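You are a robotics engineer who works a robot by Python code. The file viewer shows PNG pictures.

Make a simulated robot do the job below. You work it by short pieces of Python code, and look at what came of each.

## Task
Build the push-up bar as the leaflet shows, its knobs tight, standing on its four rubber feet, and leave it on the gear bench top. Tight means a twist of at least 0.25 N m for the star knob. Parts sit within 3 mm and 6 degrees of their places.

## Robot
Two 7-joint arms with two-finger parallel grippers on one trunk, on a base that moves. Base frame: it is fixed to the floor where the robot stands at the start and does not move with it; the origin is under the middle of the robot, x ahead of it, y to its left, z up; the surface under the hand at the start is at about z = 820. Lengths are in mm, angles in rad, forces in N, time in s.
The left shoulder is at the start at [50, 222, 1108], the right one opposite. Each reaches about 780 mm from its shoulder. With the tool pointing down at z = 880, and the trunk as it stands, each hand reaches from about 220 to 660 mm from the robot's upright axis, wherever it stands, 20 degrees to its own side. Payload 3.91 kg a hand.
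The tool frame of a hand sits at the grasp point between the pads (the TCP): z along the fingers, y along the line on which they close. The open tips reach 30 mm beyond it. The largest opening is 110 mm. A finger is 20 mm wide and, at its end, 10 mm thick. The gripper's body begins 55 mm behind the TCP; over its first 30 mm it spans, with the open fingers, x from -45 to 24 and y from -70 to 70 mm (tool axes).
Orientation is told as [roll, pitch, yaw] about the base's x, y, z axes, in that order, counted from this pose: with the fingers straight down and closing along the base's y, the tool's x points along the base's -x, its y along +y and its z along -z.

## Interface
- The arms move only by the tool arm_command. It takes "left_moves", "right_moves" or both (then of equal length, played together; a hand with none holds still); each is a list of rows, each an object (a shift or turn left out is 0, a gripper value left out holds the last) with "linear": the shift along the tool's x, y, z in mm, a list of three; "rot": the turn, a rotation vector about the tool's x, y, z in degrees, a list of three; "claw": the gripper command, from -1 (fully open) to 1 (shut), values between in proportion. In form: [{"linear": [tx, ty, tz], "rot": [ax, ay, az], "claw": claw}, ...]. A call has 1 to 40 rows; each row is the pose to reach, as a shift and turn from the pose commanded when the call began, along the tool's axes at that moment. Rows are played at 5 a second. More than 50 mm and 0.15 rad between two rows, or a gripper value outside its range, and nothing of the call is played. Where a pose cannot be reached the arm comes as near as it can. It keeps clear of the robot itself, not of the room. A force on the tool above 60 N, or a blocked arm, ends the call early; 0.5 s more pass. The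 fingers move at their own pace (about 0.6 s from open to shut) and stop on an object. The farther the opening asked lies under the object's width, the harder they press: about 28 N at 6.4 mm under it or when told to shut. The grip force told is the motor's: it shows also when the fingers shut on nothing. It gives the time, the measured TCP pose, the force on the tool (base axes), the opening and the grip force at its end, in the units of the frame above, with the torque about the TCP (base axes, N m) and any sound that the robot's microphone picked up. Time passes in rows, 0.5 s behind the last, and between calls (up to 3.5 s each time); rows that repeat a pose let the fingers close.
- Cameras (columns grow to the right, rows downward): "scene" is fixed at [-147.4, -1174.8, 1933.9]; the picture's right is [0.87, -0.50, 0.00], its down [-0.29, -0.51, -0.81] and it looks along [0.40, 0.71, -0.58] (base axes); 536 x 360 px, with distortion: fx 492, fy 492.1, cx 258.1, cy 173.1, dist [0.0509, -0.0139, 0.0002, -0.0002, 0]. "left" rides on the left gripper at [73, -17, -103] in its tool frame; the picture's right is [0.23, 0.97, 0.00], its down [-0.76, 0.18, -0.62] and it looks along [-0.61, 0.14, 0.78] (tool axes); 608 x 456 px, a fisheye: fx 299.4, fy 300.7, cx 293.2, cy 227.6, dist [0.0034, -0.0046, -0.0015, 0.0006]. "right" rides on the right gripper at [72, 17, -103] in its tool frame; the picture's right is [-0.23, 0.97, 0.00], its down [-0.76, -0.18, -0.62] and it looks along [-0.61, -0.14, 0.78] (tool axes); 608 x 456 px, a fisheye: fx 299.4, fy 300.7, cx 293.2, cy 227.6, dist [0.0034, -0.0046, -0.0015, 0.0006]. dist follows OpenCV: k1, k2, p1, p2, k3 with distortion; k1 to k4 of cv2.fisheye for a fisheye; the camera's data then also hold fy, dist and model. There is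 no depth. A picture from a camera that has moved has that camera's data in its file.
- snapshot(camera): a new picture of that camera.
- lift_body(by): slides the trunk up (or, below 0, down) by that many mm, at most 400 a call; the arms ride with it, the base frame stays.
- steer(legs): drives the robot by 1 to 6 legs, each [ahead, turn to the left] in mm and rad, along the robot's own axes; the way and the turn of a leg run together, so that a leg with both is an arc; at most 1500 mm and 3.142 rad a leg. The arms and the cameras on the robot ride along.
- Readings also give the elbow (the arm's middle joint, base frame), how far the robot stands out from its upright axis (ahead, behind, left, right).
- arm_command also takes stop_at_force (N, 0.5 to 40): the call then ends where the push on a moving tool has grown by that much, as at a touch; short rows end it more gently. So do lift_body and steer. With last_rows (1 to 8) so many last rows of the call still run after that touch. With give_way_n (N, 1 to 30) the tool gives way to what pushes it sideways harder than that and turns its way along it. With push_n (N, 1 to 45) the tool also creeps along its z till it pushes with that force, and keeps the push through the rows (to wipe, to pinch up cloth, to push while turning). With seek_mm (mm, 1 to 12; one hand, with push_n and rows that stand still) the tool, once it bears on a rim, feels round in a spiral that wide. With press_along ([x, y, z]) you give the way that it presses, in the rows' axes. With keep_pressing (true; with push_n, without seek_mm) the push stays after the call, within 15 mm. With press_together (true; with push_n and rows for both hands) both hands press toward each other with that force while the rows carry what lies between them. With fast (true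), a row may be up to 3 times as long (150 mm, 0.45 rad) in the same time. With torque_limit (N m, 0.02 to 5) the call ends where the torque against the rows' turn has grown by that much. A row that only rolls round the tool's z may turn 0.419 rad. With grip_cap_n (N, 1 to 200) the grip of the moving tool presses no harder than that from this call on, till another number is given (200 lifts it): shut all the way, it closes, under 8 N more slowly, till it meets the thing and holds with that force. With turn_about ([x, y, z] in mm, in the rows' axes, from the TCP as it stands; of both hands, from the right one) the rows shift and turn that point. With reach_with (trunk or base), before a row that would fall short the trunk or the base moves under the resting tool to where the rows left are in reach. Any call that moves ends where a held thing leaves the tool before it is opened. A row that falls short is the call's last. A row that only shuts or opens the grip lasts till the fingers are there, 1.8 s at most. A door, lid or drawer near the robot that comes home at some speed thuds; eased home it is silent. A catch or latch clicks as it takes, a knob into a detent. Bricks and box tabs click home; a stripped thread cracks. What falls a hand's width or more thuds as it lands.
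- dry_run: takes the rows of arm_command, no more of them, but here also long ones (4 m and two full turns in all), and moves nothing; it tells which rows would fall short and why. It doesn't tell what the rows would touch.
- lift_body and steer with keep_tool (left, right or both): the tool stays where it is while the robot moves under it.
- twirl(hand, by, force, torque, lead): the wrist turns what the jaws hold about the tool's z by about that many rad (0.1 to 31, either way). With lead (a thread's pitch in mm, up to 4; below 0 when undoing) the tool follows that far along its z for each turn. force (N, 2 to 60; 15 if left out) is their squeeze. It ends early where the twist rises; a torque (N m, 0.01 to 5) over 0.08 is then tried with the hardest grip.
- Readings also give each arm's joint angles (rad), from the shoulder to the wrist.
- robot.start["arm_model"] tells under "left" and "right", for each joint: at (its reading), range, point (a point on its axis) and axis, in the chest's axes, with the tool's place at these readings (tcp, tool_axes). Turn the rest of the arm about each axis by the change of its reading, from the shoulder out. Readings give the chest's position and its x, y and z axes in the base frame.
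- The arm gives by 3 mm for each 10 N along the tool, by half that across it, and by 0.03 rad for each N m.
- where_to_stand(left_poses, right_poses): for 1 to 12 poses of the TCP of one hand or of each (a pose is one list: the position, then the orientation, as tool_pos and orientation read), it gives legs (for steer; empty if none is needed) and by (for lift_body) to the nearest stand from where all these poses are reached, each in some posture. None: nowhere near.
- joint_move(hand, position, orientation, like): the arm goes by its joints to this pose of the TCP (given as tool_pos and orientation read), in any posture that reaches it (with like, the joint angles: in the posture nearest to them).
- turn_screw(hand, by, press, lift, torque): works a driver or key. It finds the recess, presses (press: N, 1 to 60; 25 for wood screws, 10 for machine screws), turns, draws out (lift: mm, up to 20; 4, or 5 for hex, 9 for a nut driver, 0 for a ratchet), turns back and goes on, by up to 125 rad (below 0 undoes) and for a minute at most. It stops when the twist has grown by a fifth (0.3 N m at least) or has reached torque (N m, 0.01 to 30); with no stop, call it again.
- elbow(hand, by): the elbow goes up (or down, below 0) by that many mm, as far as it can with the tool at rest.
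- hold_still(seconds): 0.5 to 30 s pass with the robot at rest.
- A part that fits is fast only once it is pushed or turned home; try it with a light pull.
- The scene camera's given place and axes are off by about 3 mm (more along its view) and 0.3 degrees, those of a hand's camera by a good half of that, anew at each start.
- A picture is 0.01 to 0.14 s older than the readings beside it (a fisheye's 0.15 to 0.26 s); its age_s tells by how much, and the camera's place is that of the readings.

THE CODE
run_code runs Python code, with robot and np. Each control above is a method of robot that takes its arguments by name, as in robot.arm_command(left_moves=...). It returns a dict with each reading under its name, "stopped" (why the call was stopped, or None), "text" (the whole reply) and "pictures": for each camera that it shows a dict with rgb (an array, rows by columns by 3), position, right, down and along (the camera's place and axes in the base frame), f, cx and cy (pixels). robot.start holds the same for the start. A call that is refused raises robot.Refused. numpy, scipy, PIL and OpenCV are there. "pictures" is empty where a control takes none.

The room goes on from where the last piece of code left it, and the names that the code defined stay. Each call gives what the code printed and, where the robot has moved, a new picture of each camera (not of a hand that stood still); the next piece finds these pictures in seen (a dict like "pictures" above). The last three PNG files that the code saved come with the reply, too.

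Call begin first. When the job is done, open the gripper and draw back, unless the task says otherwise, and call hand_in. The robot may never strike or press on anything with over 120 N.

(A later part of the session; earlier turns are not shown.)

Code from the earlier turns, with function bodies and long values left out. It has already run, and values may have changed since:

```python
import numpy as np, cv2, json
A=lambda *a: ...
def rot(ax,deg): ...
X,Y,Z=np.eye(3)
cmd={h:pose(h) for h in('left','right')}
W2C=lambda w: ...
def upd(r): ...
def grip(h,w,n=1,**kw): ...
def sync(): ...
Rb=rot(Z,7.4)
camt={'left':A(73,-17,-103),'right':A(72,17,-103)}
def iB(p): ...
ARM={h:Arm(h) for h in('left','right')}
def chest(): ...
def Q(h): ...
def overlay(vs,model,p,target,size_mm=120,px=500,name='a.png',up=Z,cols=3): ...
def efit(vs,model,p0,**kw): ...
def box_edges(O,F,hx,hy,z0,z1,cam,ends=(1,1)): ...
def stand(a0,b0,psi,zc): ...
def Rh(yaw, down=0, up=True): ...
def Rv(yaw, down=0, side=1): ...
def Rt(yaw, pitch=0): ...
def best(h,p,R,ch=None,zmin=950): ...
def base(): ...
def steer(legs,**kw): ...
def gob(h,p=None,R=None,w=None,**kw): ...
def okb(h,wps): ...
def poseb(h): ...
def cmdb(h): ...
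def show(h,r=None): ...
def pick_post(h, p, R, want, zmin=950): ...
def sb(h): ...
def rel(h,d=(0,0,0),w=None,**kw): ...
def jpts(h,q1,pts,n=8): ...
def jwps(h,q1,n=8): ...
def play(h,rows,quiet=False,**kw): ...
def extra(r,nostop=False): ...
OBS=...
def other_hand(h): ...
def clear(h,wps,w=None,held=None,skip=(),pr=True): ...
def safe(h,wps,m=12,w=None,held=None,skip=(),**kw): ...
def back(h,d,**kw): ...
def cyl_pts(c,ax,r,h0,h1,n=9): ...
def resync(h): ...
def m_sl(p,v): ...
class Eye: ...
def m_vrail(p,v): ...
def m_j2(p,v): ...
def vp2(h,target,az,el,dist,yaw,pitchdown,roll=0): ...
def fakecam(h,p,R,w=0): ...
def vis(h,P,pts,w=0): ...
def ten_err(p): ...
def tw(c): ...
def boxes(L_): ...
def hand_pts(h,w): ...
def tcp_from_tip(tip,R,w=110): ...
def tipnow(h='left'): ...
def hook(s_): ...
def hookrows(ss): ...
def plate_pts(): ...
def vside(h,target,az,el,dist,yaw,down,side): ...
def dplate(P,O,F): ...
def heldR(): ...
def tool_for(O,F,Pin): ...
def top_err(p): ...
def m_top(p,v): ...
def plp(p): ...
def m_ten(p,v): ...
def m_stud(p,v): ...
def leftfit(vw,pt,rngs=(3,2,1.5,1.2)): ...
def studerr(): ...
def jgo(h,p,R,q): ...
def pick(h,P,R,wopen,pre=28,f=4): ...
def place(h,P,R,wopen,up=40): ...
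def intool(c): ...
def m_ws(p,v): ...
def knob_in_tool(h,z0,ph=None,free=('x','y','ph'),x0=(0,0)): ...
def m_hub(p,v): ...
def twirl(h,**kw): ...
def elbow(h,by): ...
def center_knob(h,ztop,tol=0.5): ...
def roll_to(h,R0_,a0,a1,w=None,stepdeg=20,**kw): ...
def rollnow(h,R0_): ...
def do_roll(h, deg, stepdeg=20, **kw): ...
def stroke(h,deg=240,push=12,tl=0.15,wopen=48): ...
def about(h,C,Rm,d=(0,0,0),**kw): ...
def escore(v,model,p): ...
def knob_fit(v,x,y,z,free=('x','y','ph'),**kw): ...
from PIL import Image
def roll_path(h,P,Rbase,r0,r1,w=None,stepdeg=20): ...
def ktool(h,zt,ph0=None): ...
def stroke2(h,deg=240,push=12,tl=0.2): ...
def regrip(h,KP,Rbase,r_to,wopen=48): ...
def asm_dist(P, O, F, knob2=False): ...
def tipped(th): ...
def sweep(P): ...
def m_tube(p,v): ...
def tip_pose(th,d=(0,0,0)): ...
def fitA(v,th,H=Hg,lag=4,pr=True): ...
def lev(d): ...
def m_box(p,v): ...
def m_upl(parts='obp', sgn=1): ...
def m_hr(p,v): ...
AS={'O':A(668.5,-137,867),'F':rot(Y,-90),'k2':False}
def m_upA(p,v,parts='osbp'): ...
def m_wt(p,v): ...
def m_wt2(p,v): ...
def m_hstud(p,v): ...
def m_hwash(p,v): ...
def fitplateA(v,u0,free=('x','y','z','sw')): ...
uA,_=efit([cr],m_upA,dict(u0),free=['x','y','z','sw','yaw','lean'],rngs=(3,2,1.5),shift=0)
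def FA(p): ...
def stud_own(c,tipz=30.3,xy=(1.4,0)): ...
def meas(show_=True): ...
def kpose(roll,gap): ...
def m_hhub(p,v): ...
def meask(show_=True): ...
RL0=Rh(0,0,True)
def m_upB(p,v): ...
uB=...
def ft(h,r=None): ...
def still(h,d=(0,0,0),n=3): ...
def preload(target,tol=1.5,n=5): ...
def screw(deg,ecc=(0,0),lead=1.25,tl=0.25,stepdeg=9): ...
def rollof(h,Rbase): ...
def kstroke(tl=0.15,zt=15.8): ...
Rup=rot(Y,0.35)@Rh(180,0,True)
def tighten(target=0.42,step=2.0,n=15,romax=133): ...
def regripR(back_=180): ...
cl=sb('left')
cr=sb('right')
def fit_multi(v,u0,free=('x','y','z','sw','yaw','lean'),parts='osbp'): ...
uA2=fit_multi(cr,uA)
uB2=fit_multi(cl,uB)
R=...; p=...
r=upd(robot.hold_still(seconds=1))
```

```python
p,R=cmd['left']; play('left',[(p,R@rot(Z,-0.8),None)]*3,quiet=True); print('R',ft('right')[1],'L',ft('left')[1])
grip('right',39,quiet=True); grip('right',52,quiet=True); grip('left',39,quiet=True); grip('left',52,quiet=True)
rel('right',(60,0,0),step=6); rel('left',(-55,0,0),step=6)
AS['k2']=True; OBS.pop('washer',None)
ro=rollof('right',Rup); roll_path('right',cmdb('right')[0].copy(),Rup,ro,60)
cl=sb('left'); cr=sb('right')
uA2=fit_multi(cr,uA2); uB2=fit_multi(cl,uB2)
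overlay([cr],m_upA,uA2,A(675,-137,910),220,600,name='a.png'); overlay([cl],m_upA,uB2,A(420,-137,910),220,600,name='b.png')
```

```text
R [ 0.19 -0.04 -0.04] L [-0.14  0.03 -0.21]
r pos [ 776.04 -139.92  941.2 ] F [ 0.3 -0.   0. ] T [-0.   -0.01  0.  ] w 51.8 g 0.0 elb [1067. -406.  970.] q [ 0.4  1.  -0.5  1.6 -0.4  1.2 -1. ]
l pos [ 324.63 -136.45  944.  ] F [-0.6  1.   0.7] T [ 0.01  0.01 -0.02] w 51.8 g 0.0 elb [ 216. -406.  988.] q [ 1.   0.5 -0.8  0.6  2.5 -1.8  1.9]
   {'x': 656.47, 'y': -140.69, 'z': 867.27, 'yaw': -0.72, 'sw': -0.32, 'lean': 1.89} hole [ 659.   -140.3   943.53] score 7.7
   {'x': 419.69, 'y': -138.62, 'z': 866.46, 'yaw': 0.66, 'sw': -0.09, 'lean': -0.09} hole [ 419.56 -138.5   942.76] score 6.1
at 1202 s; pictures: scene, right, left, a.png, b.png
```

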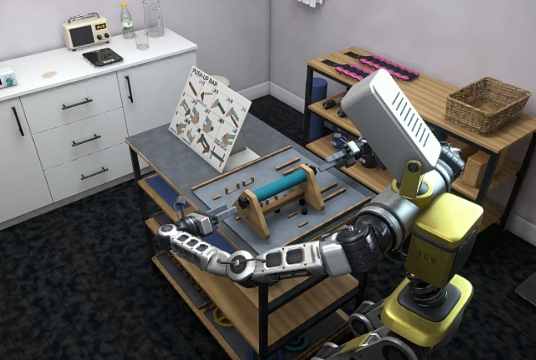

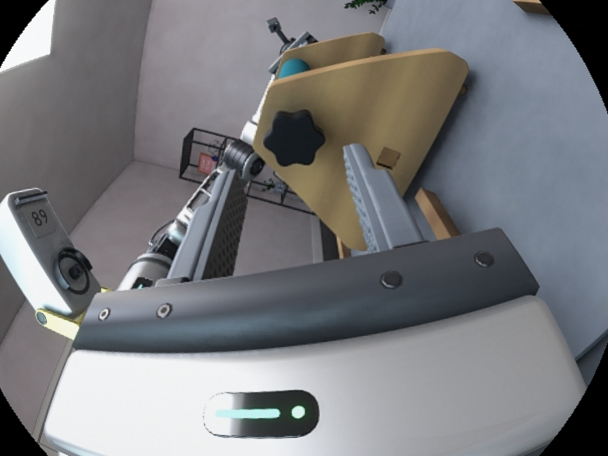

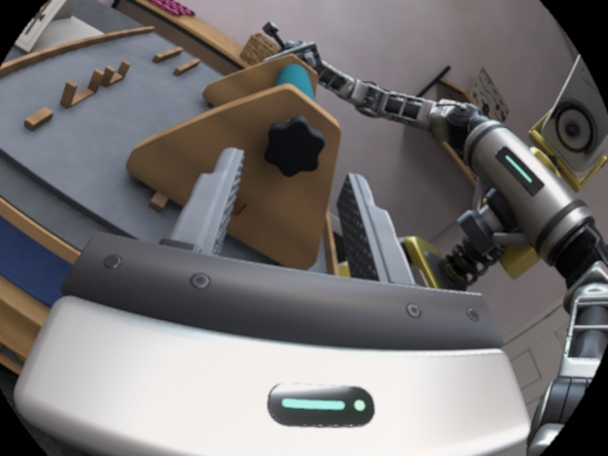

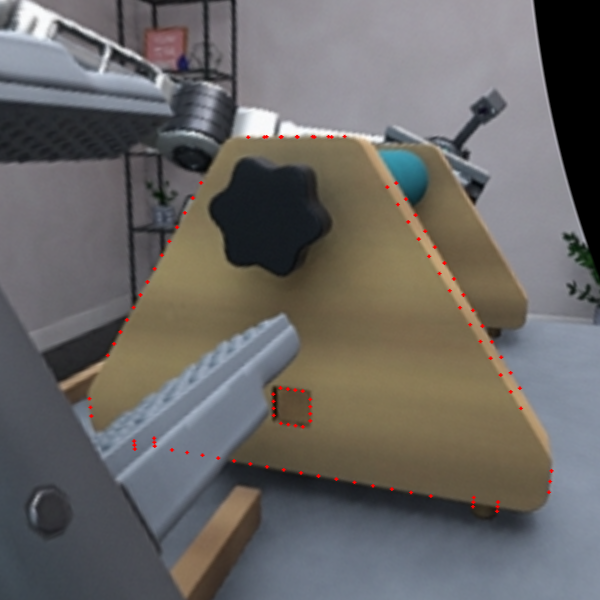

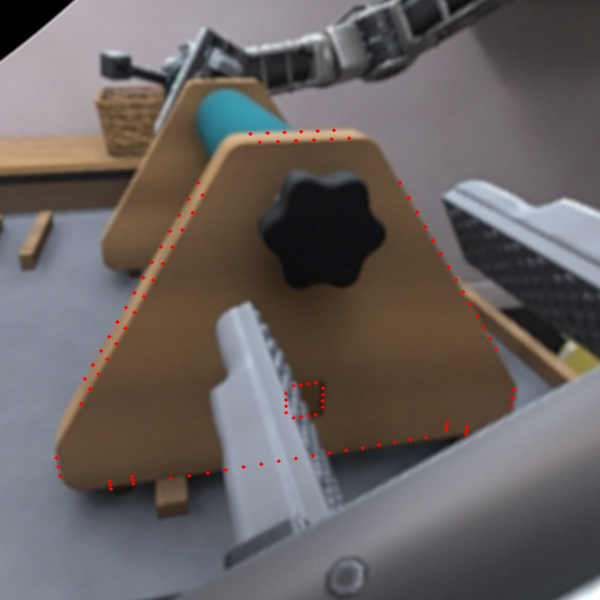

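```python
a0,b0,psi0=base()
for psi,zc in ((100.7,1112),(100.7,1180),(100.7,1225),(108,1180)):
    ch=stand(a0,b0,psi,zc); print('== psi',psi,'zc',zc)
    for nm,h,p,R in [('rest camL','left',(520,-228,930),Rv(90,0,1)),('rest camR','left',(520,-228,930),Rv(90,0,-1)),
                     ('air camL','left',(520,-170,1030),Rv(90,0,1)),('air camR','left',(520,-170,1030),Rv(90,0,-1)),
                     ('air70 camL','left',(560,-170,1030),Rv(70,0,1)),('air70 camR','left',(560,-170,1030),Rv(70,0,-1)),
                     ('air45 camL','left',(560,-170,1030),Rv(45,0,1)),('air45 camR','left',(560,-170,1030),Rv(45,0,-1)),
                     ('R sleeve air','right',(540,-155,1111),Rt(0)),
                     ('R peg LF','right',(415,-139,995),Rt(0)),('R peg LN','right',(415,-287,995),Rt(0)),('R peg RN','right',(652,-287,995),Rt(0)),('R foot4','right',(546,-131,860),Rt(0))]:
        print(nm,best(h,A(*p),R,ch,zmin=900))
```

```text
== psi 100.7 zc 1112
rest camL [m0.27 q1 0.9 q5 -0.7 q6 -1.6 q7 0.0 ez952] [m0.17 q1 1.3 q5 2.6 q6 1.8 q7 -2.8 ez1034] [m0.01 q1 0.7 q5 2.3 q6 1.4 q7 3.0 ez902]
rest camR [m0.27 q1 0.9 q5 2.4 q6 1.6 q7 0.0 ez952] [m0.17 q1 1.3 q5 -0.5 q6 -1.8 q7 -2.8 ez1034] [m0.01 q1 0.7 q5 -0.8 q6 -1.4 q7 3.0 ez902]
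air camL [m0.27 q1 1.4 q5 -0.3 q6 -1.6 q7 0.0 ez1050] [m0.23 q1 0.7 q5 2.6 q6 1.4 q7 2.7 ez910] [m0.04 q1 2.3 q5 -2.8 q6 1.6 q7 -2.0 ez1295]
air camR [m0.27 q1 2.0 q5 0.1 q6 -1.7 q7 -2.5 ez1211] [m0.27 q1 0.8 q5 -0.5 q6 -1.4 q7 2.7 ez924] [m0.23 q1 0.7 q5 2.6 q6 1.4 q7 -0.5 ez910]
air70 camL [m0.27 q1 0.9 q5 -0.3 q6 -1.0 q7 -0.4 ez946] [m0.03 q1 1.1 q5 2.8 q6 1.1 q7 3.0 ez993] [m0.03 q1 2.2 q5 -0.1 q6 -1.4 q7 1.1 ez1284]
air70 camR [m0.27 q1 0.8 q5 -0.3 q6 -1.0 q7 2.7 ez932] [m0.27 q1 1.9 q5 -0.3 q6 -1.3 q7 -2.5 ez1191] [m0.03 q1 1.2 q5 2.8 q6 1.1 q7 -0.0 ez1026]
air45 camL [m0.38 q1 0.6 q5 -2.5 q6 0.5 q7 1.8 ez902] [m0.38 q1 1.6 q5 2.5 q6 0.5 q7 -2.5 ez1117] [m0.38 q1 1.1 q5 -0.2 q6 -0.4 q7 -0.2 ez1018]
air45 camR [m0.38 q1 0.6 q5 -2.5 q6 0.5 q7 -1.4 ez902] [m0.38 q1 1.6 q5 2.5 q6 0.5 q7 0.6 ez1117] [m0.38 q1 1.6 q5 -0.7 q6 -0.5 q7 -2.5 ez1117]
R sleeve air [m0.46 q1 2.3 q5 -0.8 q6 1.6 q7 -0.5 ez1293] [m0.37 q1 2.3 q5 2.5 q6 -1.5 q7 2.6 ez1307]
R peg LF [m0.03 q1 1.7 q5 -1.4 q6 1.7 q7 -0.5 ez1156] [m0.03 q1 1.7 q5 1.7 q6 -1.7 q7 2.7 ez1156]
R peg LN [m0.20 q1 1.8 q5 -1.3 q6 1.6 q7 0.1 ez1180] [m0.03 q1 2.3 q5 2.6 q6 -1.1 q7 2.9 ez1293] [m0.02 q1 1.6 q5 1.6 q6 -1.7 q7 -3.0 ez1135]
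R peg RN [m0.35 q1 2.2 q5 -1.1 q6 1.2 q7 0.0 ez1272] [m0.13 q1 2.7 q5 2.5 q6 -0.8 q7 2.8 ez1364] [m0.10 q1 1.5 q5 1.7 q6 -1.9 q7 -2.9 ez1092]
R foot4 [m0.58 q1 1.5 q5 -1.5 q6 1.4 q7 -0.3 ez1102] [m0.27 q1 1.9 q5 2.2 q6 -1.0 q7 2.7 ez1189] [m0.02 q1 0.9 q5 0.6 q6 -2.0 q7 2.6 ez949]
== psi 100.7 zc 1180
rest camL [m0.46 q1 0.2 q5 -1.1 q6 -1.0 q7 -0.2 ez911] [m0.24 q1 1.1 q5 2.5 q6 1.8 q7 -2.7 ez1052] [m0.07 q1 0.1 q5 2.0 q6 0.9 q7 2.9 ez900]
rest camR [m0.46 q1 0.1 q5 2.0 q6 1.0 q7 -0.2 ez905] [m0.24 q1 1.1 q5 -0.7 q6 -1.8 q7 -2.7 ez1052] [m0.07 q1 0.1 q5 -1.2 q6 -0.9 q7 2.9 ez900]
air camL [m0.37 q1 0.3 q5 2.4 q6 1.1 q7 2.6 ez911] [m0.37 q1 1.2 q5 -0.5 q6 -1.5 q7 0.1 ez1069] [m0.13 q1 1.4 q5 2.7 q6 1.6 q7 -2.9 ez1114]
air camR [m0.37 q1 0.3 q5 2.4 q6 1.1 q7 -0.6 ez911] [m0.37 q1 0.3 q5 -0.8 q6 -1.0 q7 2.5 ez904] [m0.30 q1 1.5 q5 -0.3 q6 -1.7 q7 -2.7 ez1159]
air70 camL [m0.37 q1 0.8 q5 -0.5 q6 -0.9 q7 -0.2 ez994] [m0.23 q1 1.5 q5 2.6 q6 1.2 q7 -2.8 ez1140] [m0.23 q1 0.6 q5 2.6 q6 0.8 q7 2.7 ez957]
air70 camR [m0.37 q1 0.3 q5 -0.3 q6 -0.7 q7 2.2 ez903] [m0.36 q1 1.6 q5 -0.5 q6 -1.3 q7 -2.6 ez1170] [m0.28 q1 1.0 q5 2.6 q6 1.0 q7 -0.0 ez1035]
air45 camL [m0.48 q1 0.4 q5 -2.3 q6 0.4 q7 1.3 ez928] [m0.48 q1 1.5 q5 2.2 q6 0.6 q7 -2.4 ez1153] [m0.48 q1 1.0 q5 -0.7 q6 -0.3 q7 0.3 ez1064]
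air45 camR [m0.48 q1 0.4 q5 -2.3 q6 0.4 q7 -1.8 ez928] [m0.48 q1 1.1 q5 2.3 q6 0.4 q7 0.4 ez1079] [m0.48 q1 0.7 q5 0.1 q6 -0.2 q7 2.4 ez994]
R sleeve air [m0.53 q1 2.1 q5 -1.0 q6 1.5 q7 -0.3 ez1322] [m0.33 q1 2.3 q5 2.5 q6 -1.3 q7 2.7 ez1363]
R peg LF [m0.06 q1 1.6 q5 -1.6 q6 1.6 q7 -0.4 ez1181] [m0.06 q1 1.6 q5 1.6 q6 -1.6 q7 2.7 ez1181]
R peg LN [m0.20 q1 1.6 q5 -1.6 q6 1.6 q7 0.2 ez1185] [m0.02 q1 1.6 q5 1.6 q6 -1.6 q7 -3.0 ez1185]
R peg RN [m0.31 q1 2.2 q5 -1.2 q6 1.0 q7 0.1 ez1342] [m0.07 q1 1.6 q5 1.6 q6 -1.6 q7 -2.9 ez1180] [m0.04 q1 2.5 q5 2.3 q6 -0.6 q7 3.0 ez1408]
R foot4 [m0.56 q1 1.3 q5 -1.8 q6 1.4 q7 -0.3 ez1099] [m0.31 q1 1.0 q5 0.9 q6 -1.7 q7 2.7 ez1026]
== psi 100.7 zc 1225
rest camL [m0.61 q1 -0.2 q5 -1.4 q6 -0.6 q7 -0.1 ez933] [m0.29 q1 1.0 q5 2.4 q6 1.7 q7 -2.7 ez1068] [m0.18 q1 1.2 q5 -0.6 q6 -1.8 q7 0.6 ez1097]
rest camR [m0.61 q1 -0.0 q5 1.8 q6 0.8 q7 -0.1 ez939] [m0.29 q1 1.0 q5 -0.8 q6 -1.7 q7 -2.7 ez1068] [m0.09 q1 1.3 q5 2.7 q6 1.9 q7 0.7 ez1125]
air camL [m0.47 q1 0.0 q5 2.3 q6 0.7 q7 2.4 ez928] [m0.47 q1 0.6 q5 -0.8 q6 -1.2 q7 -0.2 ez999] [m0.22 q1 1.3 q5 2.6 q6 1.6 q7 -2.8 ez1140]
air camR [m0.47 q1 0.0 q5 2.3 q6 0.7 q7 -0.7 ez928] [m0.47 q1 0.1 q5 -0.9 q6 -0.7 q7 2.5 ez930] [m0.33 q1 1.4 q5 -0.4 q6 -1.7 q7 -2.7 ez1167]
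air70 camL [m0.47 q1 0.5 q5 -0.7 q6 -0.7 q7 -0.3 ez987] [m0.34 q1 1.4 q5 2.5 q6 1.3 q7 -2.7 ez1164] [m0.33 q1 0.3 q5 2.5 q6 0.6 q7 2.6 ez961]
air70 camR [m0.47 q1 0.2 q5 -0.5 q6 -0.5 q7 2.3 ez941] [m0.44 q1 0.8 q5 2.4 q6 0.9 q7 0.0 ez1044] [m0.39 q1 1.4 q5 -0.6 q6 -1.3 q7 -2.6 ez1178]
air45 camL [m0.57 q1 0.1 q5 -2.0 q6 0.6 q7 0.8 ez936] [m0.57 q1 1.2 q5 2.0 q6 0.5 q7 -2.4 ez1140] [m0.57 q1 0.5 q5 0.2 q6 -0.1 q7 -1.0 ez1012]
air45 camR [m0.57 q1 0.1 q5 -2.0 q6 0.6 q7 -2.4 ez936] [m0.57 q1 1.2 q5 2.0 q6 0.5 q7 0.8 ez1140] [m0.57 q1 0.5 q5 0.2 q6 -0.1 q7 2.1 ez1012]
R sleeve air [m0.56 q1 2.0 q5 -1.1 q6 1.4 q7 -0.3 ez1337] [m0.31 q1 2.2 q5 2.4 q6 -1.2 q7 2.7 ez1392]
R peg LF [m0.05 q1 1.5 q5 -1.6 q6 1.5 q7 -0.5 ez1202] [m0.05 q1 1.5 q5 1.5 q6 -1.5 q7 2.7 ez1202]
R peg LN [m0.20 q1 1.4 q5 -1.7 q6 1.6 q7 0.2 ez1190] [m0.02 q1 1.5 q5 1.6 q6 -1.5 q7 -3.0 ez1213]
R peg RN [m0.32 q1 2.0 q5 -1.4 q6 1.0 q7 0.2 ez1341] [m0.08 q1 1.8 q5 1.6 q6 -1.2 q7 -2.9 ez1278]
R foot4 [m0.53 q1 1.2 q5 -1.9 q6 1.3 q7 -0.4 ez1120] [m0.38 q1 0.9 q5 0.8 q6 -1.6 q7 2.6 ez1048]
== psi 108 zc 1180
rest camL [m0.53 q1 0.2 q5 -1.1 q6 -0.9 q7 -0.2 ez904] [m0.30 q1 1.2 q5 2.5 q6 1.7 q7 -2.7 ez1069] [m0.05 q1 0.2 q5 2.0 q6 0.9 q7 2.9 ez904]
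rest camR [m0.53 q1 0.2 q5 2.0 q6 0.9 q7 -0.2 ez904] [m0.30 q1 1.2 q5 -0.6 q6 -1.7 q7 -2.7 ez1069] [m0.05 q1 0.2 q5 -1.1 q6 -0.9 q7 2.9 ez904]
air camL [m0.47 q1 0.8 q5 -0.6 q6 -1.3 q7 -0.2 ez990] [m0.44 q1 0.3 q5 2.4 q6 0.9 q7 2.5 ez903] [m0.10 q1 1.4 q5 2.8 q6 1.5 q7 -2.9 ez1119]
air camR [m0.47 q1 0.4 q5 -0.7 q6 -1.0 q7 2.5 ez910] [m0.44 q1 0.3 q5 2.4 q6 0.9 q7 -0.7 ez903] [m0.38 q1 1.6 q5 -0.2 q6 -1.6 q7 -2.6 ez1177]
air70 camL [m0.47 q1 0.9 q5 -0.5 q6 -0.9 q7 -0.1 ez1013] [m0.22 q1 1.4 q5 2.6 q6 1.1 q7 -2.8 ez1129] [m0.20 q1 0.7 q5 2.7 q6 0.8 q7 2.8 ez974]
air70 camR [m0.47 q1 0.4 q5 -0.3 q6 -0.7 q7 2.3 ez915] [m0.40 q1 1.6 q5 -0.5 q6 -1.2 q7 -2.6 ez1173] [m0.26 q1 1.1 q5 2.6 q6 1.0 q7 0.1 ez1055]
air45 camL [m0.59 q1 0.5 q5 -2.2 q6 0.4 q7 1.3 ez934] [m0.59 q1 1.4 q5 2.1 q6 0.5 q7 -2.3 ez1140] [m0.59 q1 0.8 q5 0.3 q6 -0.2 q7 -0.9 ez999]
air45 camR [m0.59 q1 0.5 q5 -2.2 q6 0.4 q7 -1.9 ez934] [m0.59 q1 1.3 q5 2.2 q6 0.4 q7 0.7 ez1111] [m0.59 q1 0.7 q5 0.7 q6 -0.2 q7 1.7 ez975]
R sleeve air [m0.57 q1 2.1 q5 -1.0 q6 1.4 q7 -0.3 ez1331] [m0.26 q1 2.3 q5 2.4 q6 -1.2 q7 2.7 ez1377]
R peg LF [m0.32 q1 1.6 q5 -1.6 q6 1.6 q7 -0.3 ez1180] [m0.22 q1 1.9 q5 2.2 q6 -1.3 q7 2.8 ez1252] [m0.04 q1 1.2 q5 0.6 q6 -2.0 q7 2.7 ez1090]
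R peg LN [m0.36 q1 1.6 q5 -1.5 q6 1.6 q7 0.3 ez1188] [m0.13 q1 1.6 q5 1.5 q6 -1.6 q7 -2.9 ez1175] [m0.03 q1 2.3 q5 2.7 q6 -0.9 q7 3.0 ez1354]
R peg RN [m0.20 q1 2.3 q5 -1.2 q6 0.9 q7 0.2 ez1355] [m0.15 q1 1.5 q5 1.6 q6 -1.6 q7 -2.9 ez1172] [m0.09 q1 -1.0 q5 1.8 q6 -1.2 q7 -2.9 ez1295]
R foot4 [m0.73 q1 1.4 q5 -1.7 q6 1.3 q7 -0.2 ez1134] [m0.25 q1 0.9 q5 0.9 q6 -1.7 q7 2.8 ez1015] [m0.02 q1 1.9 q5 2.2 q6 -0.8 q7 2.8 ez1247]
at 1202 s; pictures: none, as the robot has not moved
```

```python
AS['O']=A(657,-140.3,866.8); AS['F']=rot(Z,-0.45)@rot(Y,-90)
r=upd(robot.lift_body(by=68)); sync(); extra(r)
Rup=Rh(180,0,True)
safe('right',[(A(820,-140,1050),Rh(180,25,True))],m=20,astep=0.1)
r=steer([[0,np.radians(5.5)]])
show('left'); show('right')
safe('right',[(A(680,-140,1080),Rh(180,65,True),W2C(70)),(A(538,-139.5,1030),Rt(0))],m=20,w=70,astep=0.1)
cr=sb('right'); cl=sb('left')
Image.fromarray(np.hstack([cl['rgb'],cr['rgb']])).save('b.png')
```

```text
clear {'asm': 50}
r pos [ 820.25 -141.93 1051.2 ] F [ 0.5 -0.3  0. ] T [ 0.02 -0.04  0.02] w 51.8 g 0.2 elb [1101. -408. 1100.] q [ 0.5  1.3 -0.5  1.7 -0.8  1.2 -1.3]
base [ 625.1 -621.   106.3] out [623.0, 293.0, 442.0, 566.0] None
l pos [ 279.71 -167.82 1012.3 ] F [ 0.3 -0.  -0.7] T [ 0.02 -0.01 -0.02] w 51.8 g 0.1 elb [ 198. -450. 1058.] q [ 1.   0.6 -0.8  0.6  2.5 -1.8  1.9]
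r pos [ 773.57 -124.77 1052.3 ] F [0.7 0.2 0. ] T [ 0.02  0.03 -0.03] w 51.8 g 0.0 elb [1078. -360. 1098.] q [ 0.5  1.3 -0.5  1.7 -0.8  1.2 -1.3]
  clear {'asm': 45}
r pos [ 537.34 -139.27 1030.7 ] F [ 1.1 -0.3 -0.4] T [0.   0.02 0.01] w 69.9 g 0.2 elb [ 811. -210. 1166.] q [ 1.5  0.3 -1.4  1.4 -1.6  1.8 -0.2]
at 1212 s; pictures: scene, right, left, b.png
```

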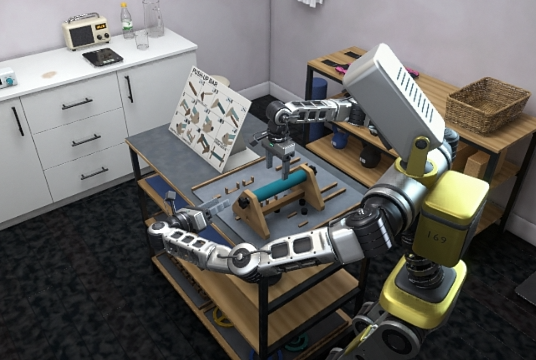

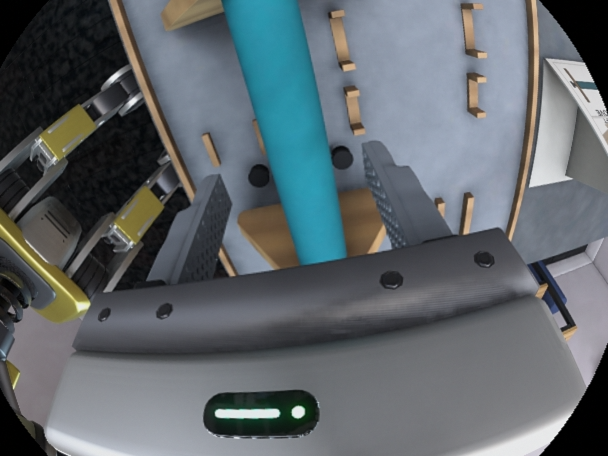

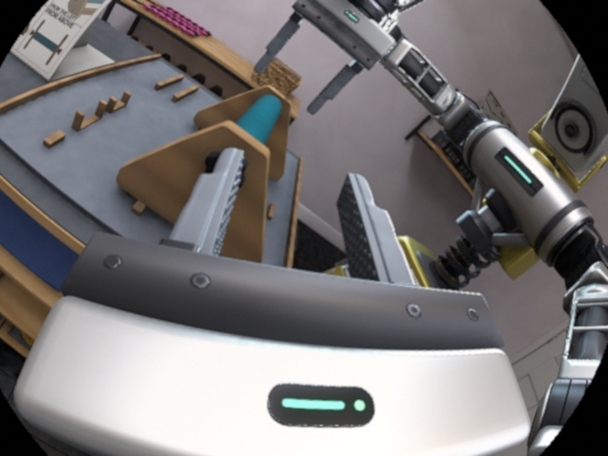

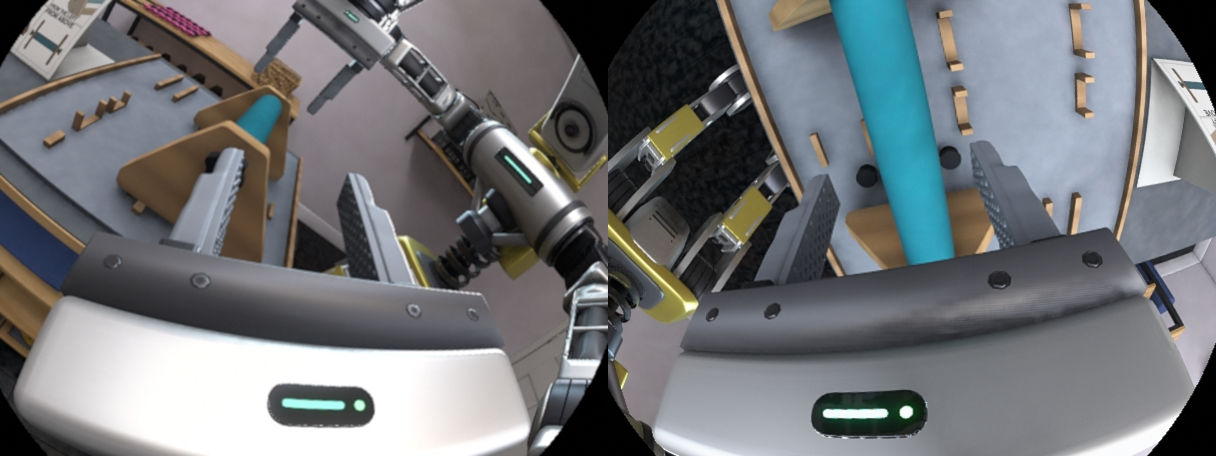

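```python
Ri=Rh(180,70,True); ins=[]
for a_ in (672,422):
    pi_=A(a_,-139.5,1135)-Ri@camt['right']
    safe('right',[(pi_,Ri)],m=8,w=70,astep=0.1); c=sb('right'); ins.append(c)
overlay([ins[0]],None,None,A(672,-139.5,943),100,700,up=Y,name='a.png')
overlay([ins[1]],None,None,A(422,-139.5,943),100,700,up=Y,name='b.png')
```

```text
clear {'asm': 17}
r pos [ 703.45 -156.1  1010.7 ] F [-0.5  1.   0.2] T [-0.03 -0.03  0.  ] w 69.9 g 0.1 elb [1020. -286. 1138.] q [ 1.3  1.1 -1.1  2.  -1.5  1.4 -0.4]
  clear {'asm': 14}
r pos [ 453.39 -157.51 1013.7 ] F [ 0.7 -0.2 -0.1] T [0.03 0.01 0.01] w 69.9 g 0.1 elb [ 795. -214. 1133.] q [ 1.4  0.2 -1.3  1.4 -1.7  1.4 -0.1]
at 1217 s; pictures: scene, right, a.png, b.png
```

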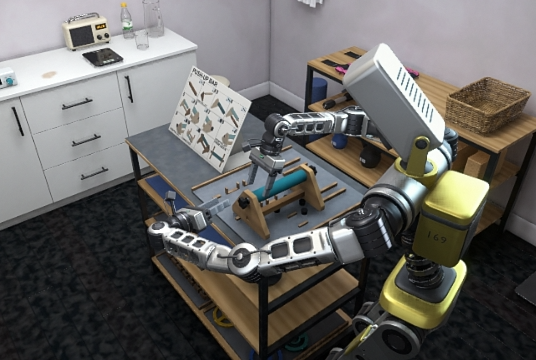

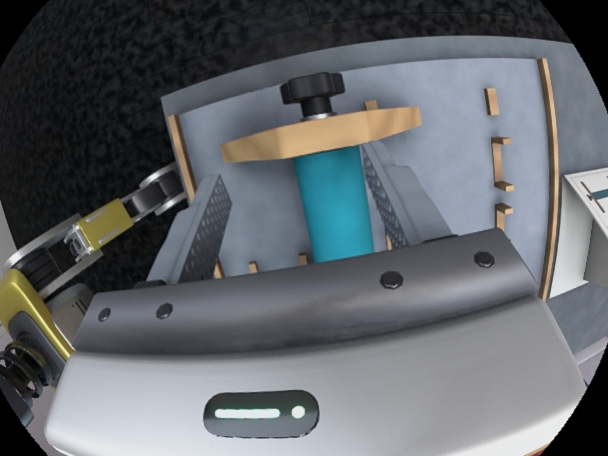

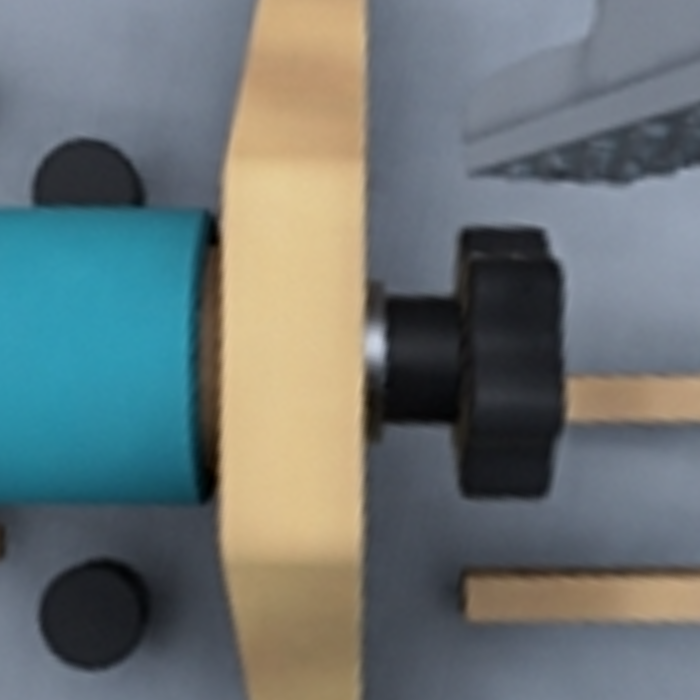

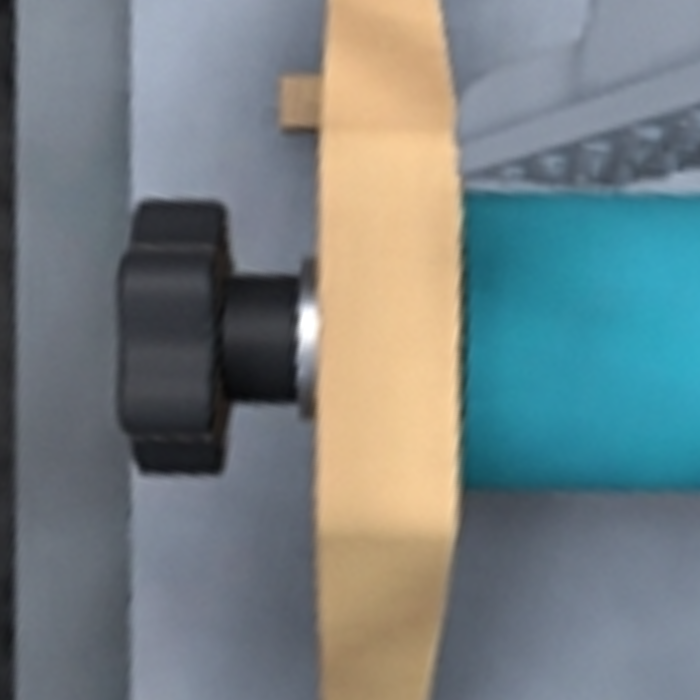

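```python
Rs=Rt(-0.45)
safe('right',[(A(547,-139.6,1020),Rs)],m=8,w=70,astep=0.1)
gob('right',A(547,-139.6,975),Rs,step=8,stop_at_force=5,quiet=True)
c=sb('right'); g=intool(c)
pt,_=efit([g],m_tube,dict(x=0,y=0,z=32,F=rot(Y,90),h0=-10,h1=70,r=21.1),free=['y','z','rx'] if False else ['y','z'],rngs=(5,3,2,1.5),shift=0)
rel('right',c['T'][1]@A(0,pt['y']*0.8,pt['z']-5),step=4,stop_at_force=5)
grip('right',46,quiet=True); grip('right',0,2)
rel('right',(0,0,12),step=1.5); r=upd(robot.hold_still(seconds=0.6)); show('right')
rel('right',(0,0,50),step=8)
cl=sb('left'); overlay([cl],None,None,A(520,-140,960),380,700)
```

```text
clear {'asm': 23}
r pos [ 549.87 -139.08 1019.6 ] F [0.  0.2 0.5] T [-0.01 -0.03  0.  ] w 69.9 g 0.0 elb [ 823. -209. 1159.] q [ 1.5  0.3 -1.4  1.5 -1.7  1.7 -0.2]
y=0.68(0.04) z=31.58(0.22) | n [28] med 0.06 dv 0.0
r pos [ 546.27 -139.62  947.4 ] F [ 0.4 -0.3  0.1] T [0.02 0.03 0.  ] w 69.9 g 0.0 elb [ 827. -213. 1128.] q [ 1.4  0.3 -1.4  1.5 -1.8  1.6 -0.2]
r pos [ 546.79 -140.29  948.5 ] F [ 0.2 -0.4  0.7] T [ 0.01  0.01 -0.01] w 41.1 g 27.8 elb [ 827. -213. 1122.] q [ 1.4  0.3 -1.4  1.5 -1.8  1.6 -0.2]
r pos [ 547.44 -139.17  960.4 ] F [-0.9 -0.4 -6.3] T [ 0.02 -0.02 -0.05] w 41.1 g 27.8 elb [ 826. -212. 1133.] q [ 1.4  0.3 -1.4  1.5 -1.7  1.6 -0.2]
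r pos [ 547.46 -138.97  960.5 ] F [-0.2 -0.1 -6.2] T [0.01 0.01 0.01] w 41.1 g 27.8 elb [ 826. -212. 1133.] q [ 1.4  0.3 -1.4  1.5 -1.7  1.6 -0.2]
r pos [ 546.74 -137.56 1010.1 ] F [ 0.4 -0.9 -6.7] T [0.01 0.04 0.  ] w 41.1 g 28.0 elb [ 823. -207. 1158.] q [ 1.5  0.3 -1.4  1.5 -1.7  1.7 -0.2]
at 1229 s; pictures: scene, right, a.png
```

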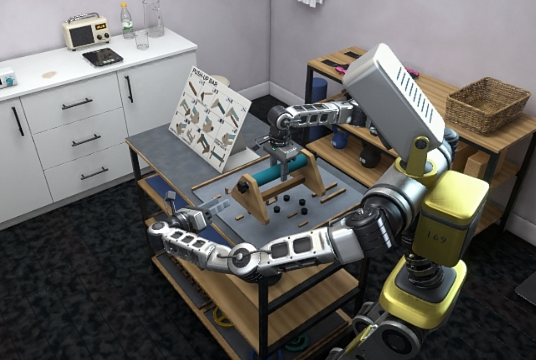

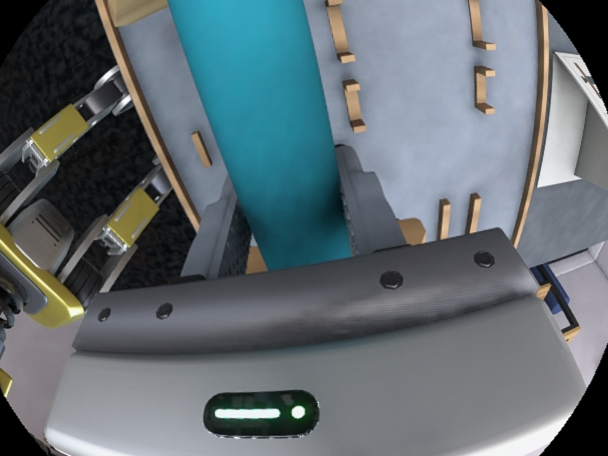

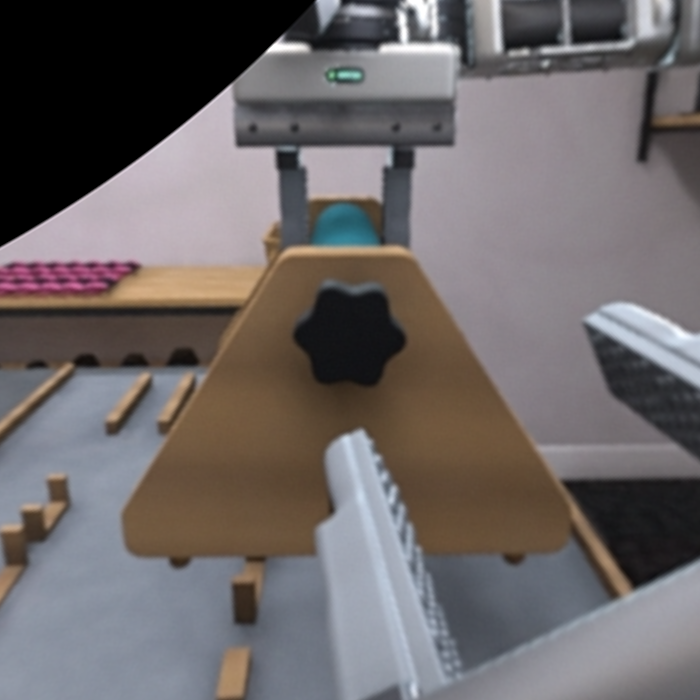

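```python
def asm_from_right():
    p,R=cmdb('right'); AS['O']=p+A(110,0,-81.3); AS['F']=rot(Y,-90)
safe('right',[(A(547,-120,1060),Rt(0)),(A(547,-75,1115),Rt(0))],m=-99,step=15,skip=('asm',)); asm_from_right()
RcL=Rv(90,0,1); RcR=Rv(90,0,-1)
pg=A(545,-215,1034)
q=pick_post('left',pg,RcL,[0.3,None,None,None,2.4,1.0,2.5],zmin=890)
w=jwps('left',q,10); jpts('left',q,[(0,0,30),(90,-17,-110)]); c_=clear('left',w,w=50)
print(okb('left',w[:-1]+[(pg,RcL)]))
```

```text
clear {}
r pos [ 546.9   -73.45 1114.5 ] F [ 0.1 -0.3 -7. ] T [ 0.04  0.   -0.02] w 41.1 g 28.0 elb [ 784. -216. 1229.] q [ 1.7  0.2 -1.4  1.  -1.6  1.8 -0.5]
  post [ 0.28  0.17 -1.06  2.19  2.32  1.08  2.48] m 0.33 elb [ 341. -553.  894.]
   [ 281. -167. 1013.] [ 311. -164. 1013.] [ 166. -123. 1087.] elb [ 197. -449. 1056.]
   [ 359. -122.  977.] [ 388. -114.  976.] [ 240.  -92. 1051.] elb [ 213. -454. 1027.]
   [434. -97. 957.] [461. -84. 956.] [ 309.  -85. 1026.] elb [ 231. -462.  998.]
   [499. -91. 955.] [524. -73. 956.] [ 369. -100. 1012.] elb [ 251. -474.  972.]
   [ 547. -102.  970.] [567. -79. 973.] [ 413. -134. 1009.] elb [ 271. -489.  947.]
   [ 571. -127.  995.] [ 585. -101.  999.] [ 441. -186. 1012.] elb [ 294. -508.  926.]
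   [ 569. -165. 1020.] [ 576. -136. 1024.] [ 453. -250. 1016.] elb [ 317. -529.  908.]
   [ 545. -215. 1034.] [ 545. -185. 1034.] [ 455. -325. 1017.] elb [ 341. -553.  894.]
  clear {'bench': 44, 'rim': 60, 'cradles': 24, 'feet': 46, 'asm': -8, 'blocks': 64, 'other': 41}
True
at 1231 s; pictures: scene, right
```

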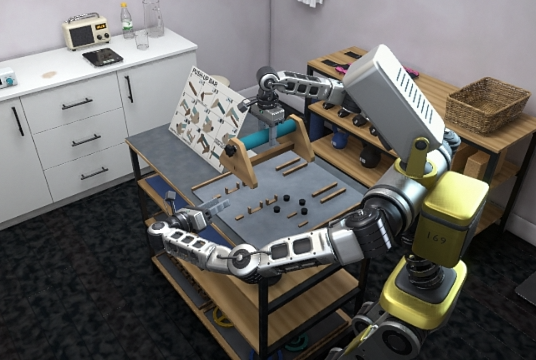

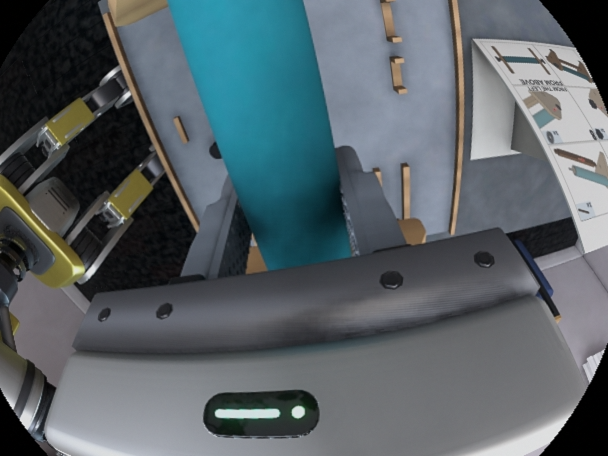

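```python
def qpath(h,qs,n=6):
    c0,C=chest(); o=[]; q0=Q(h)
    for q1 in qs:
        for t in np.linspace(0,1,n+1)[1:]:
            p,R,Ps,_=ARM[h].fk(q0+(q1-q0)*t); o.append((iB(C@p+c0),Rb.T@C@R))
        q0=q1
    return o
q0=Q('left'); res_=[]
for f4 in (0.7,0.85,1.0):
    for f6 in (0.1,0.25,0.4,0.55):
        for f1 in (0.3,0.6,0.9):
            f=np.array([f1,0.3,0.5,f4,0.5,f6,0.5]); qm=q0+(q-q0)*f
            w=qpath('left',[qm,q],4); res_.append((clear('left',w,w=50,pr=False),f4,f6,f1,qm))
res_.sort(key=lambda a:-a[0])
for r_ in res_[:5]: print(np.round(r_[:4],2),r_[4])
qm=res_[0][4]; w=qpath('left',[qm,q],6); w[-1]=(pg,RcL)
for p,R in w: print(p.round(),(p-R[:,2]*190).round())
print(clear('left',w,w=50),okb('left',w))
```

```text
[14.83  1.    0.1   0.9 ] [ 0.36  0.44 -0.95  2.19  2.42 -1.51  2.19]
[7.21 0.85 0.1  0.9 ] [ 0.36  0.44 -0.95  1.96  2.42 -1.51  2.19]
[4.04 1.   0.25 0.9 ] [ 0.36  0.44 -0.95  2.19  2.42 -1.08  2.19]
[3.54 0.85 0.1  0.6 ] [ 0.59  0.44 -0.95  1.96  2.42 -1.51  2.19]
[3.1 0.7 0.1 0.6] [ 0.59  0.44 -0.95  1.73  2.42 -1.51  2.19]
[ 354. -195.  992.] [ 165. -177.  992.]
[ 424. -241.  982.] [ 242. -189.  976.]
[ 485. -301.  984.] [ 315. -218.  970.]
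[ 533. -371.  999.] [ 380. -262.  974.]
[ 564. -448. 1028.] [ 431. -317.  991.]
[ 575. -526. 1067.] [ 465. -379. 1019.]
[ 628. -470. 1097.] [ 479. -383. 1020.]
[ 656. -400. 1117.] [ 492. -387. 1021.]
[ 657. -328. 1120.] [ 506. -391. 1023.]
[ 633. -266. 1106.] [ 519. -395. 1026.]
[ 593. -226. 1075.] [ 532. -400. 1030.]
[ 545. -215. 1034.] [ 545. -405. 1034.]
  clear {'asm': 14}
   dry: left hand would fall short: row 7 (row 7: the arm would meet the robot's body; short by 17.0 mm and 0.087 rad; another posture of the arm reaches the last pose; with reach_with the robot looks for a place from which the rows are in reach)
14.335758390579423 False
at 1231 s; pictures: scene
```

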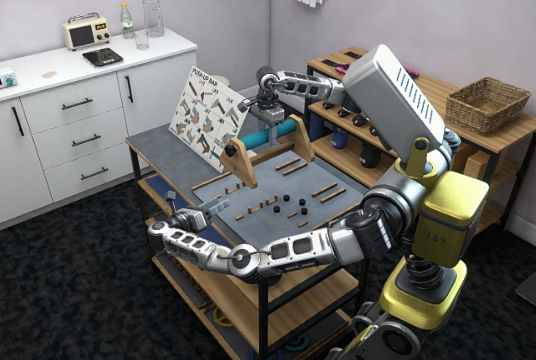

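```python
safe('right',[(A(790,-90,1115),Rt(0))],m=20,step=15,skip=('asm',)); asm_from_right()
q=pick_post('left',pg,RcL,[0.3,None,None,None,2.4,1.0,2.5],zmin=890)
qm=Q('left')+(q-Q('left'))*np.array([0.3,0.5,0.5,0.6,0.5,0.5,0.5])
w=qpath('left',[qm,q],5); w[-1]=(pg,RcL)
for p,R in w: print(p.round(),(p-R[:,2]*190).round())
c_=clear('left',w,w=50); o=okb('left',w); print(c_,o)
w0=jwps('left',q,10); print(clear('left',w0,w=50))
```

```text
clear {}
r pos [ 790.72  -90.6  1113.5 ] F [ 0.3  0.2 -6.6] T [ 0.02 -0.01  0.  ] w 41.1 g 28.0 elb [ 998. -271. 1219.] q [ 1.8  1.  -1.5  1.6 -1.4  1.9 -0.6]
  post [ 0.28  0.17 -1.06  2.18  2.31  1.07  2.49] m 0.33 elb [ 341. -555.  896.]
[ 341. -132. 1007.] [ 155. -167. 1013.]
[ 403. -107. 1011.] [ 220. -160. 1015.]
[ 461.  -95. 1024.] [ 285. -166. 1020.]
[ 514.  -95. 1048.] [ 347. -183. 1029.]
[ 556. -107. 1081.] [ 402. -211. 1042.]
[ 574. -117. 1073.] [ 443. -246. 1025.]
[ 581. -132. 1066.] [ 479. -284. 1016.]
[ 577. -153. 1059.] [ 508. -325. 1015.]
[ 564. -181. 1049.] [ 530. -366. 1021.]
[ 545. -215. 1034.] [ 545. -405. 1034.]
  clear {'asm': 30}
30.09499918524883 True
  clear {'bench': 43, 'rim': 60, 'cradles': 25, 'feet': 46, 'asm': 55, 'blocks': 64}
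25.442273909819814
at 1235 s; pictures: scene, right
```

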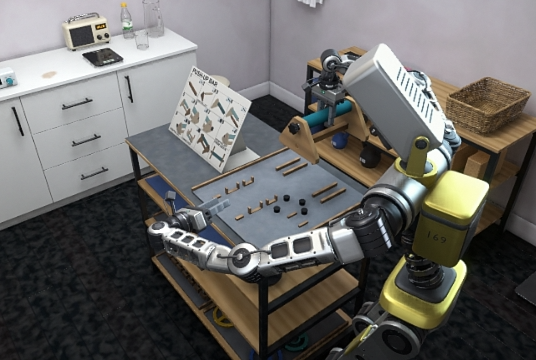

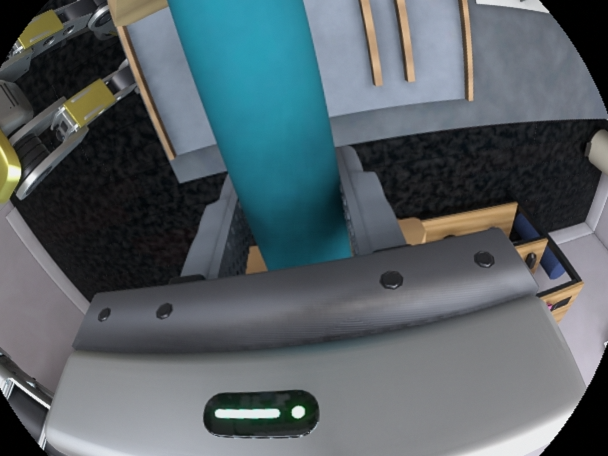

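```python
qm=Q('left')+(q-Q('left'))*np.array([0.4,0.5,0.5,0.56,0.5,0.5,0.5])
w=qpath('left',[qm,q],5); c_=clear('left',w,w=50); assert c_>30
jgo('left',w[4][0],w[4][1],qm); jgo('left',pg,RcL,q)
grip('left',46,quiet=True)
def asm_pts():
    P=[plate_pts()+A(0,0,0),plate_pts()+A(0,0,238),cyl_pts(A(76.3,0,0),Z,21,-43,263),cyl_pts(A(0,0,0),Z,15,0,220)]
    return np.vstack(P)
APT=asm_pts()
heldS=(APT@rot(Y,-90).T+A(110,0,-81.3))@Rt(0)
safe('right',[(A(790,-60,1115),Rt(0)),(A(527,-60,1115),Rt(0))],m=15,step=15,skip=('asm',),held=heldS); asm_from_right()
cl=sb('left'); Image.fromarray(cl['rgb']).resize((1216,912)).save('a.png')
```

```text
clear {'cradles': 69, 'asm': 48}
l pos [ 543.31 -100.31 1025.  ] F [ 0.3 -0.1 -0.5] T [-0.01 -0.01  0.  ] w 51.8 g 0.0 elb [ 238. -461.  998.] q [ 0.8  0.4 -1.1  1.5  2.8 -0.3  1.9]
l pos [ 545.8 -216.2 1033.6] F [-0.3  0.   0. ] T [-0.02 -0.02  0.01] w 51.8 g 0.0 elb [ 266. -454.  977.] q [ 0.8  0.3 -1.5  2.2  2.5  1.5  2.9]
  clear {'other': 30}
r pos [ 527.71  -60.47 1114.1 ] F [ 0.5  0.2 -6.5] T [ 0.01 -0.    0.03] w 41.1 g 28.0 elb [ 757. -221. 1241.] q [ 1.8  0.1 -1.5  0.8 -1.5  1.8 -0.5]
at 1246 s; pictures: scene, right, left, a.png
```

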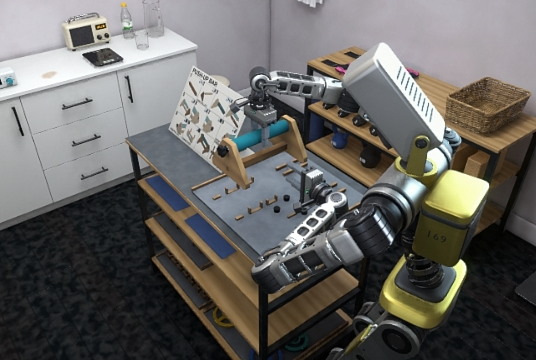

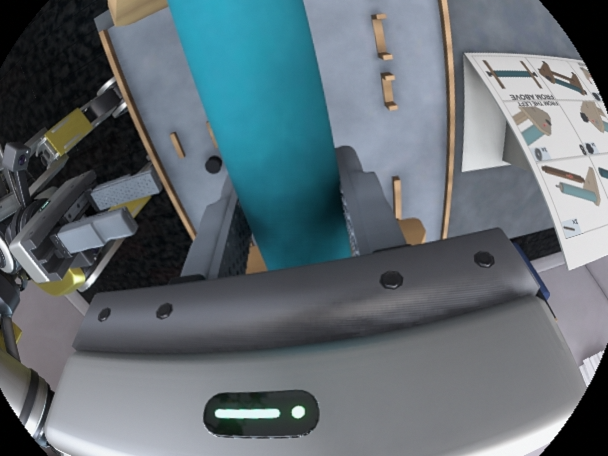

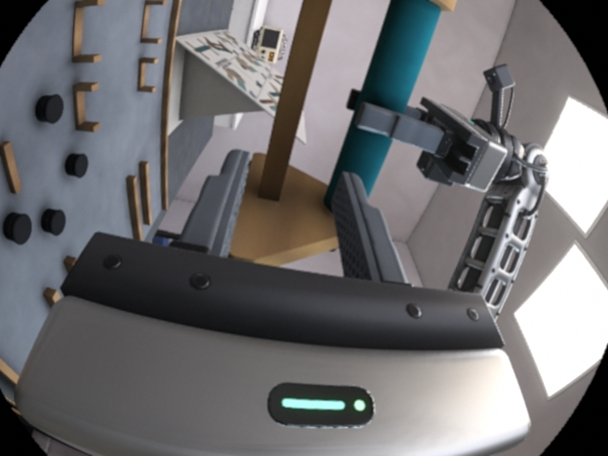

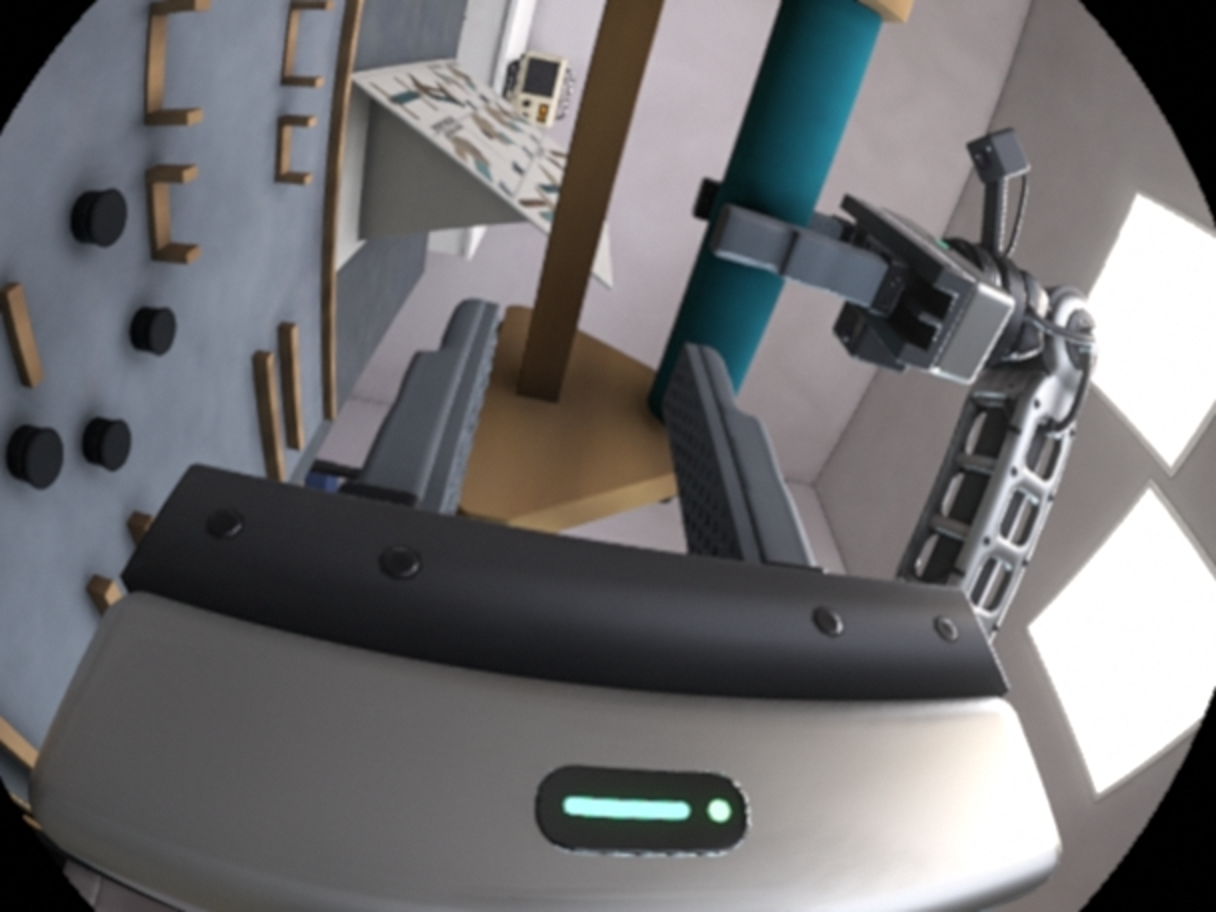

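```python
rel('left',(0,40,0),step=10)
rel('right',(0,-55,0),step=10); asm_from_right()
def m_hr2(p,v):
    O=A(p['x'],p['y'],p['z']); F=rot(Z,p.get('yaw',0))@rot(Y,-90+p.get('sl',0))@rot(Z,p.get('tw',0))
    return box_edges(O,F,10.5,10.5,-100,100,v['position'],(0,0))
cl=sb('left'); print(cl['T'][0])
O=AS['O']-X*110
rr,_=efit([cl],m_hr2,dict(x=O[0],y=O[1],z=O[2],yaw=0,sl=0,tw=0),free=['y','z','sl','yaw'],rngs=(6,4,3,2,1.5),shift=0)
uA3=fit_multi(cl,dict(x=AS['O'][0],y=AS['O'][1],z=AS['O'][2],yaw=0,sw=0,lean=0),parts='obp')
overlay([cl],lambda p,v:m_hr2(rr,v)+m_upA(uA3,v,'obp'),None,O+X*30,300,900)
```

```text
l pos [ 544.7 -173.4 1034.8] F [-0.  -1.1 -0.1] T [0.02 0.01 0.02] w 45.8 g 0.1 elb [ 281. -460.  965.] q [ 0.7  0.3 -1.3  2.1  2.5  1.3  2.8]
r pos [ 526.53 -113.76 1114.9 ] F [-0.4 -0.6 -5.9] T [ 0.02 -0.01 -0.02] w 41.1 g 28.1 elb [ 789. -216. 1244.] q [ 1.8  0.2 -1.5  1.2 -1.4  1.8 -0.3]
[ 544.76 -174.48 1034.72]
y=-115.16(0.47) z=1030.21(0.04) sl=0.12(0.06) yaw=-0.03(0.63) | n [56] med 0.12 dv 0.0
   {'x': 635.54, 'y': -111.03, 'z': 1033.18, 'yaw': -2.27, 'sw': -1.29, 'lean': 2.51} hole [ 638.96 -109.45 1109.39] score 3.7
at 1249 s; pictures: scene, right, left, a.png
```

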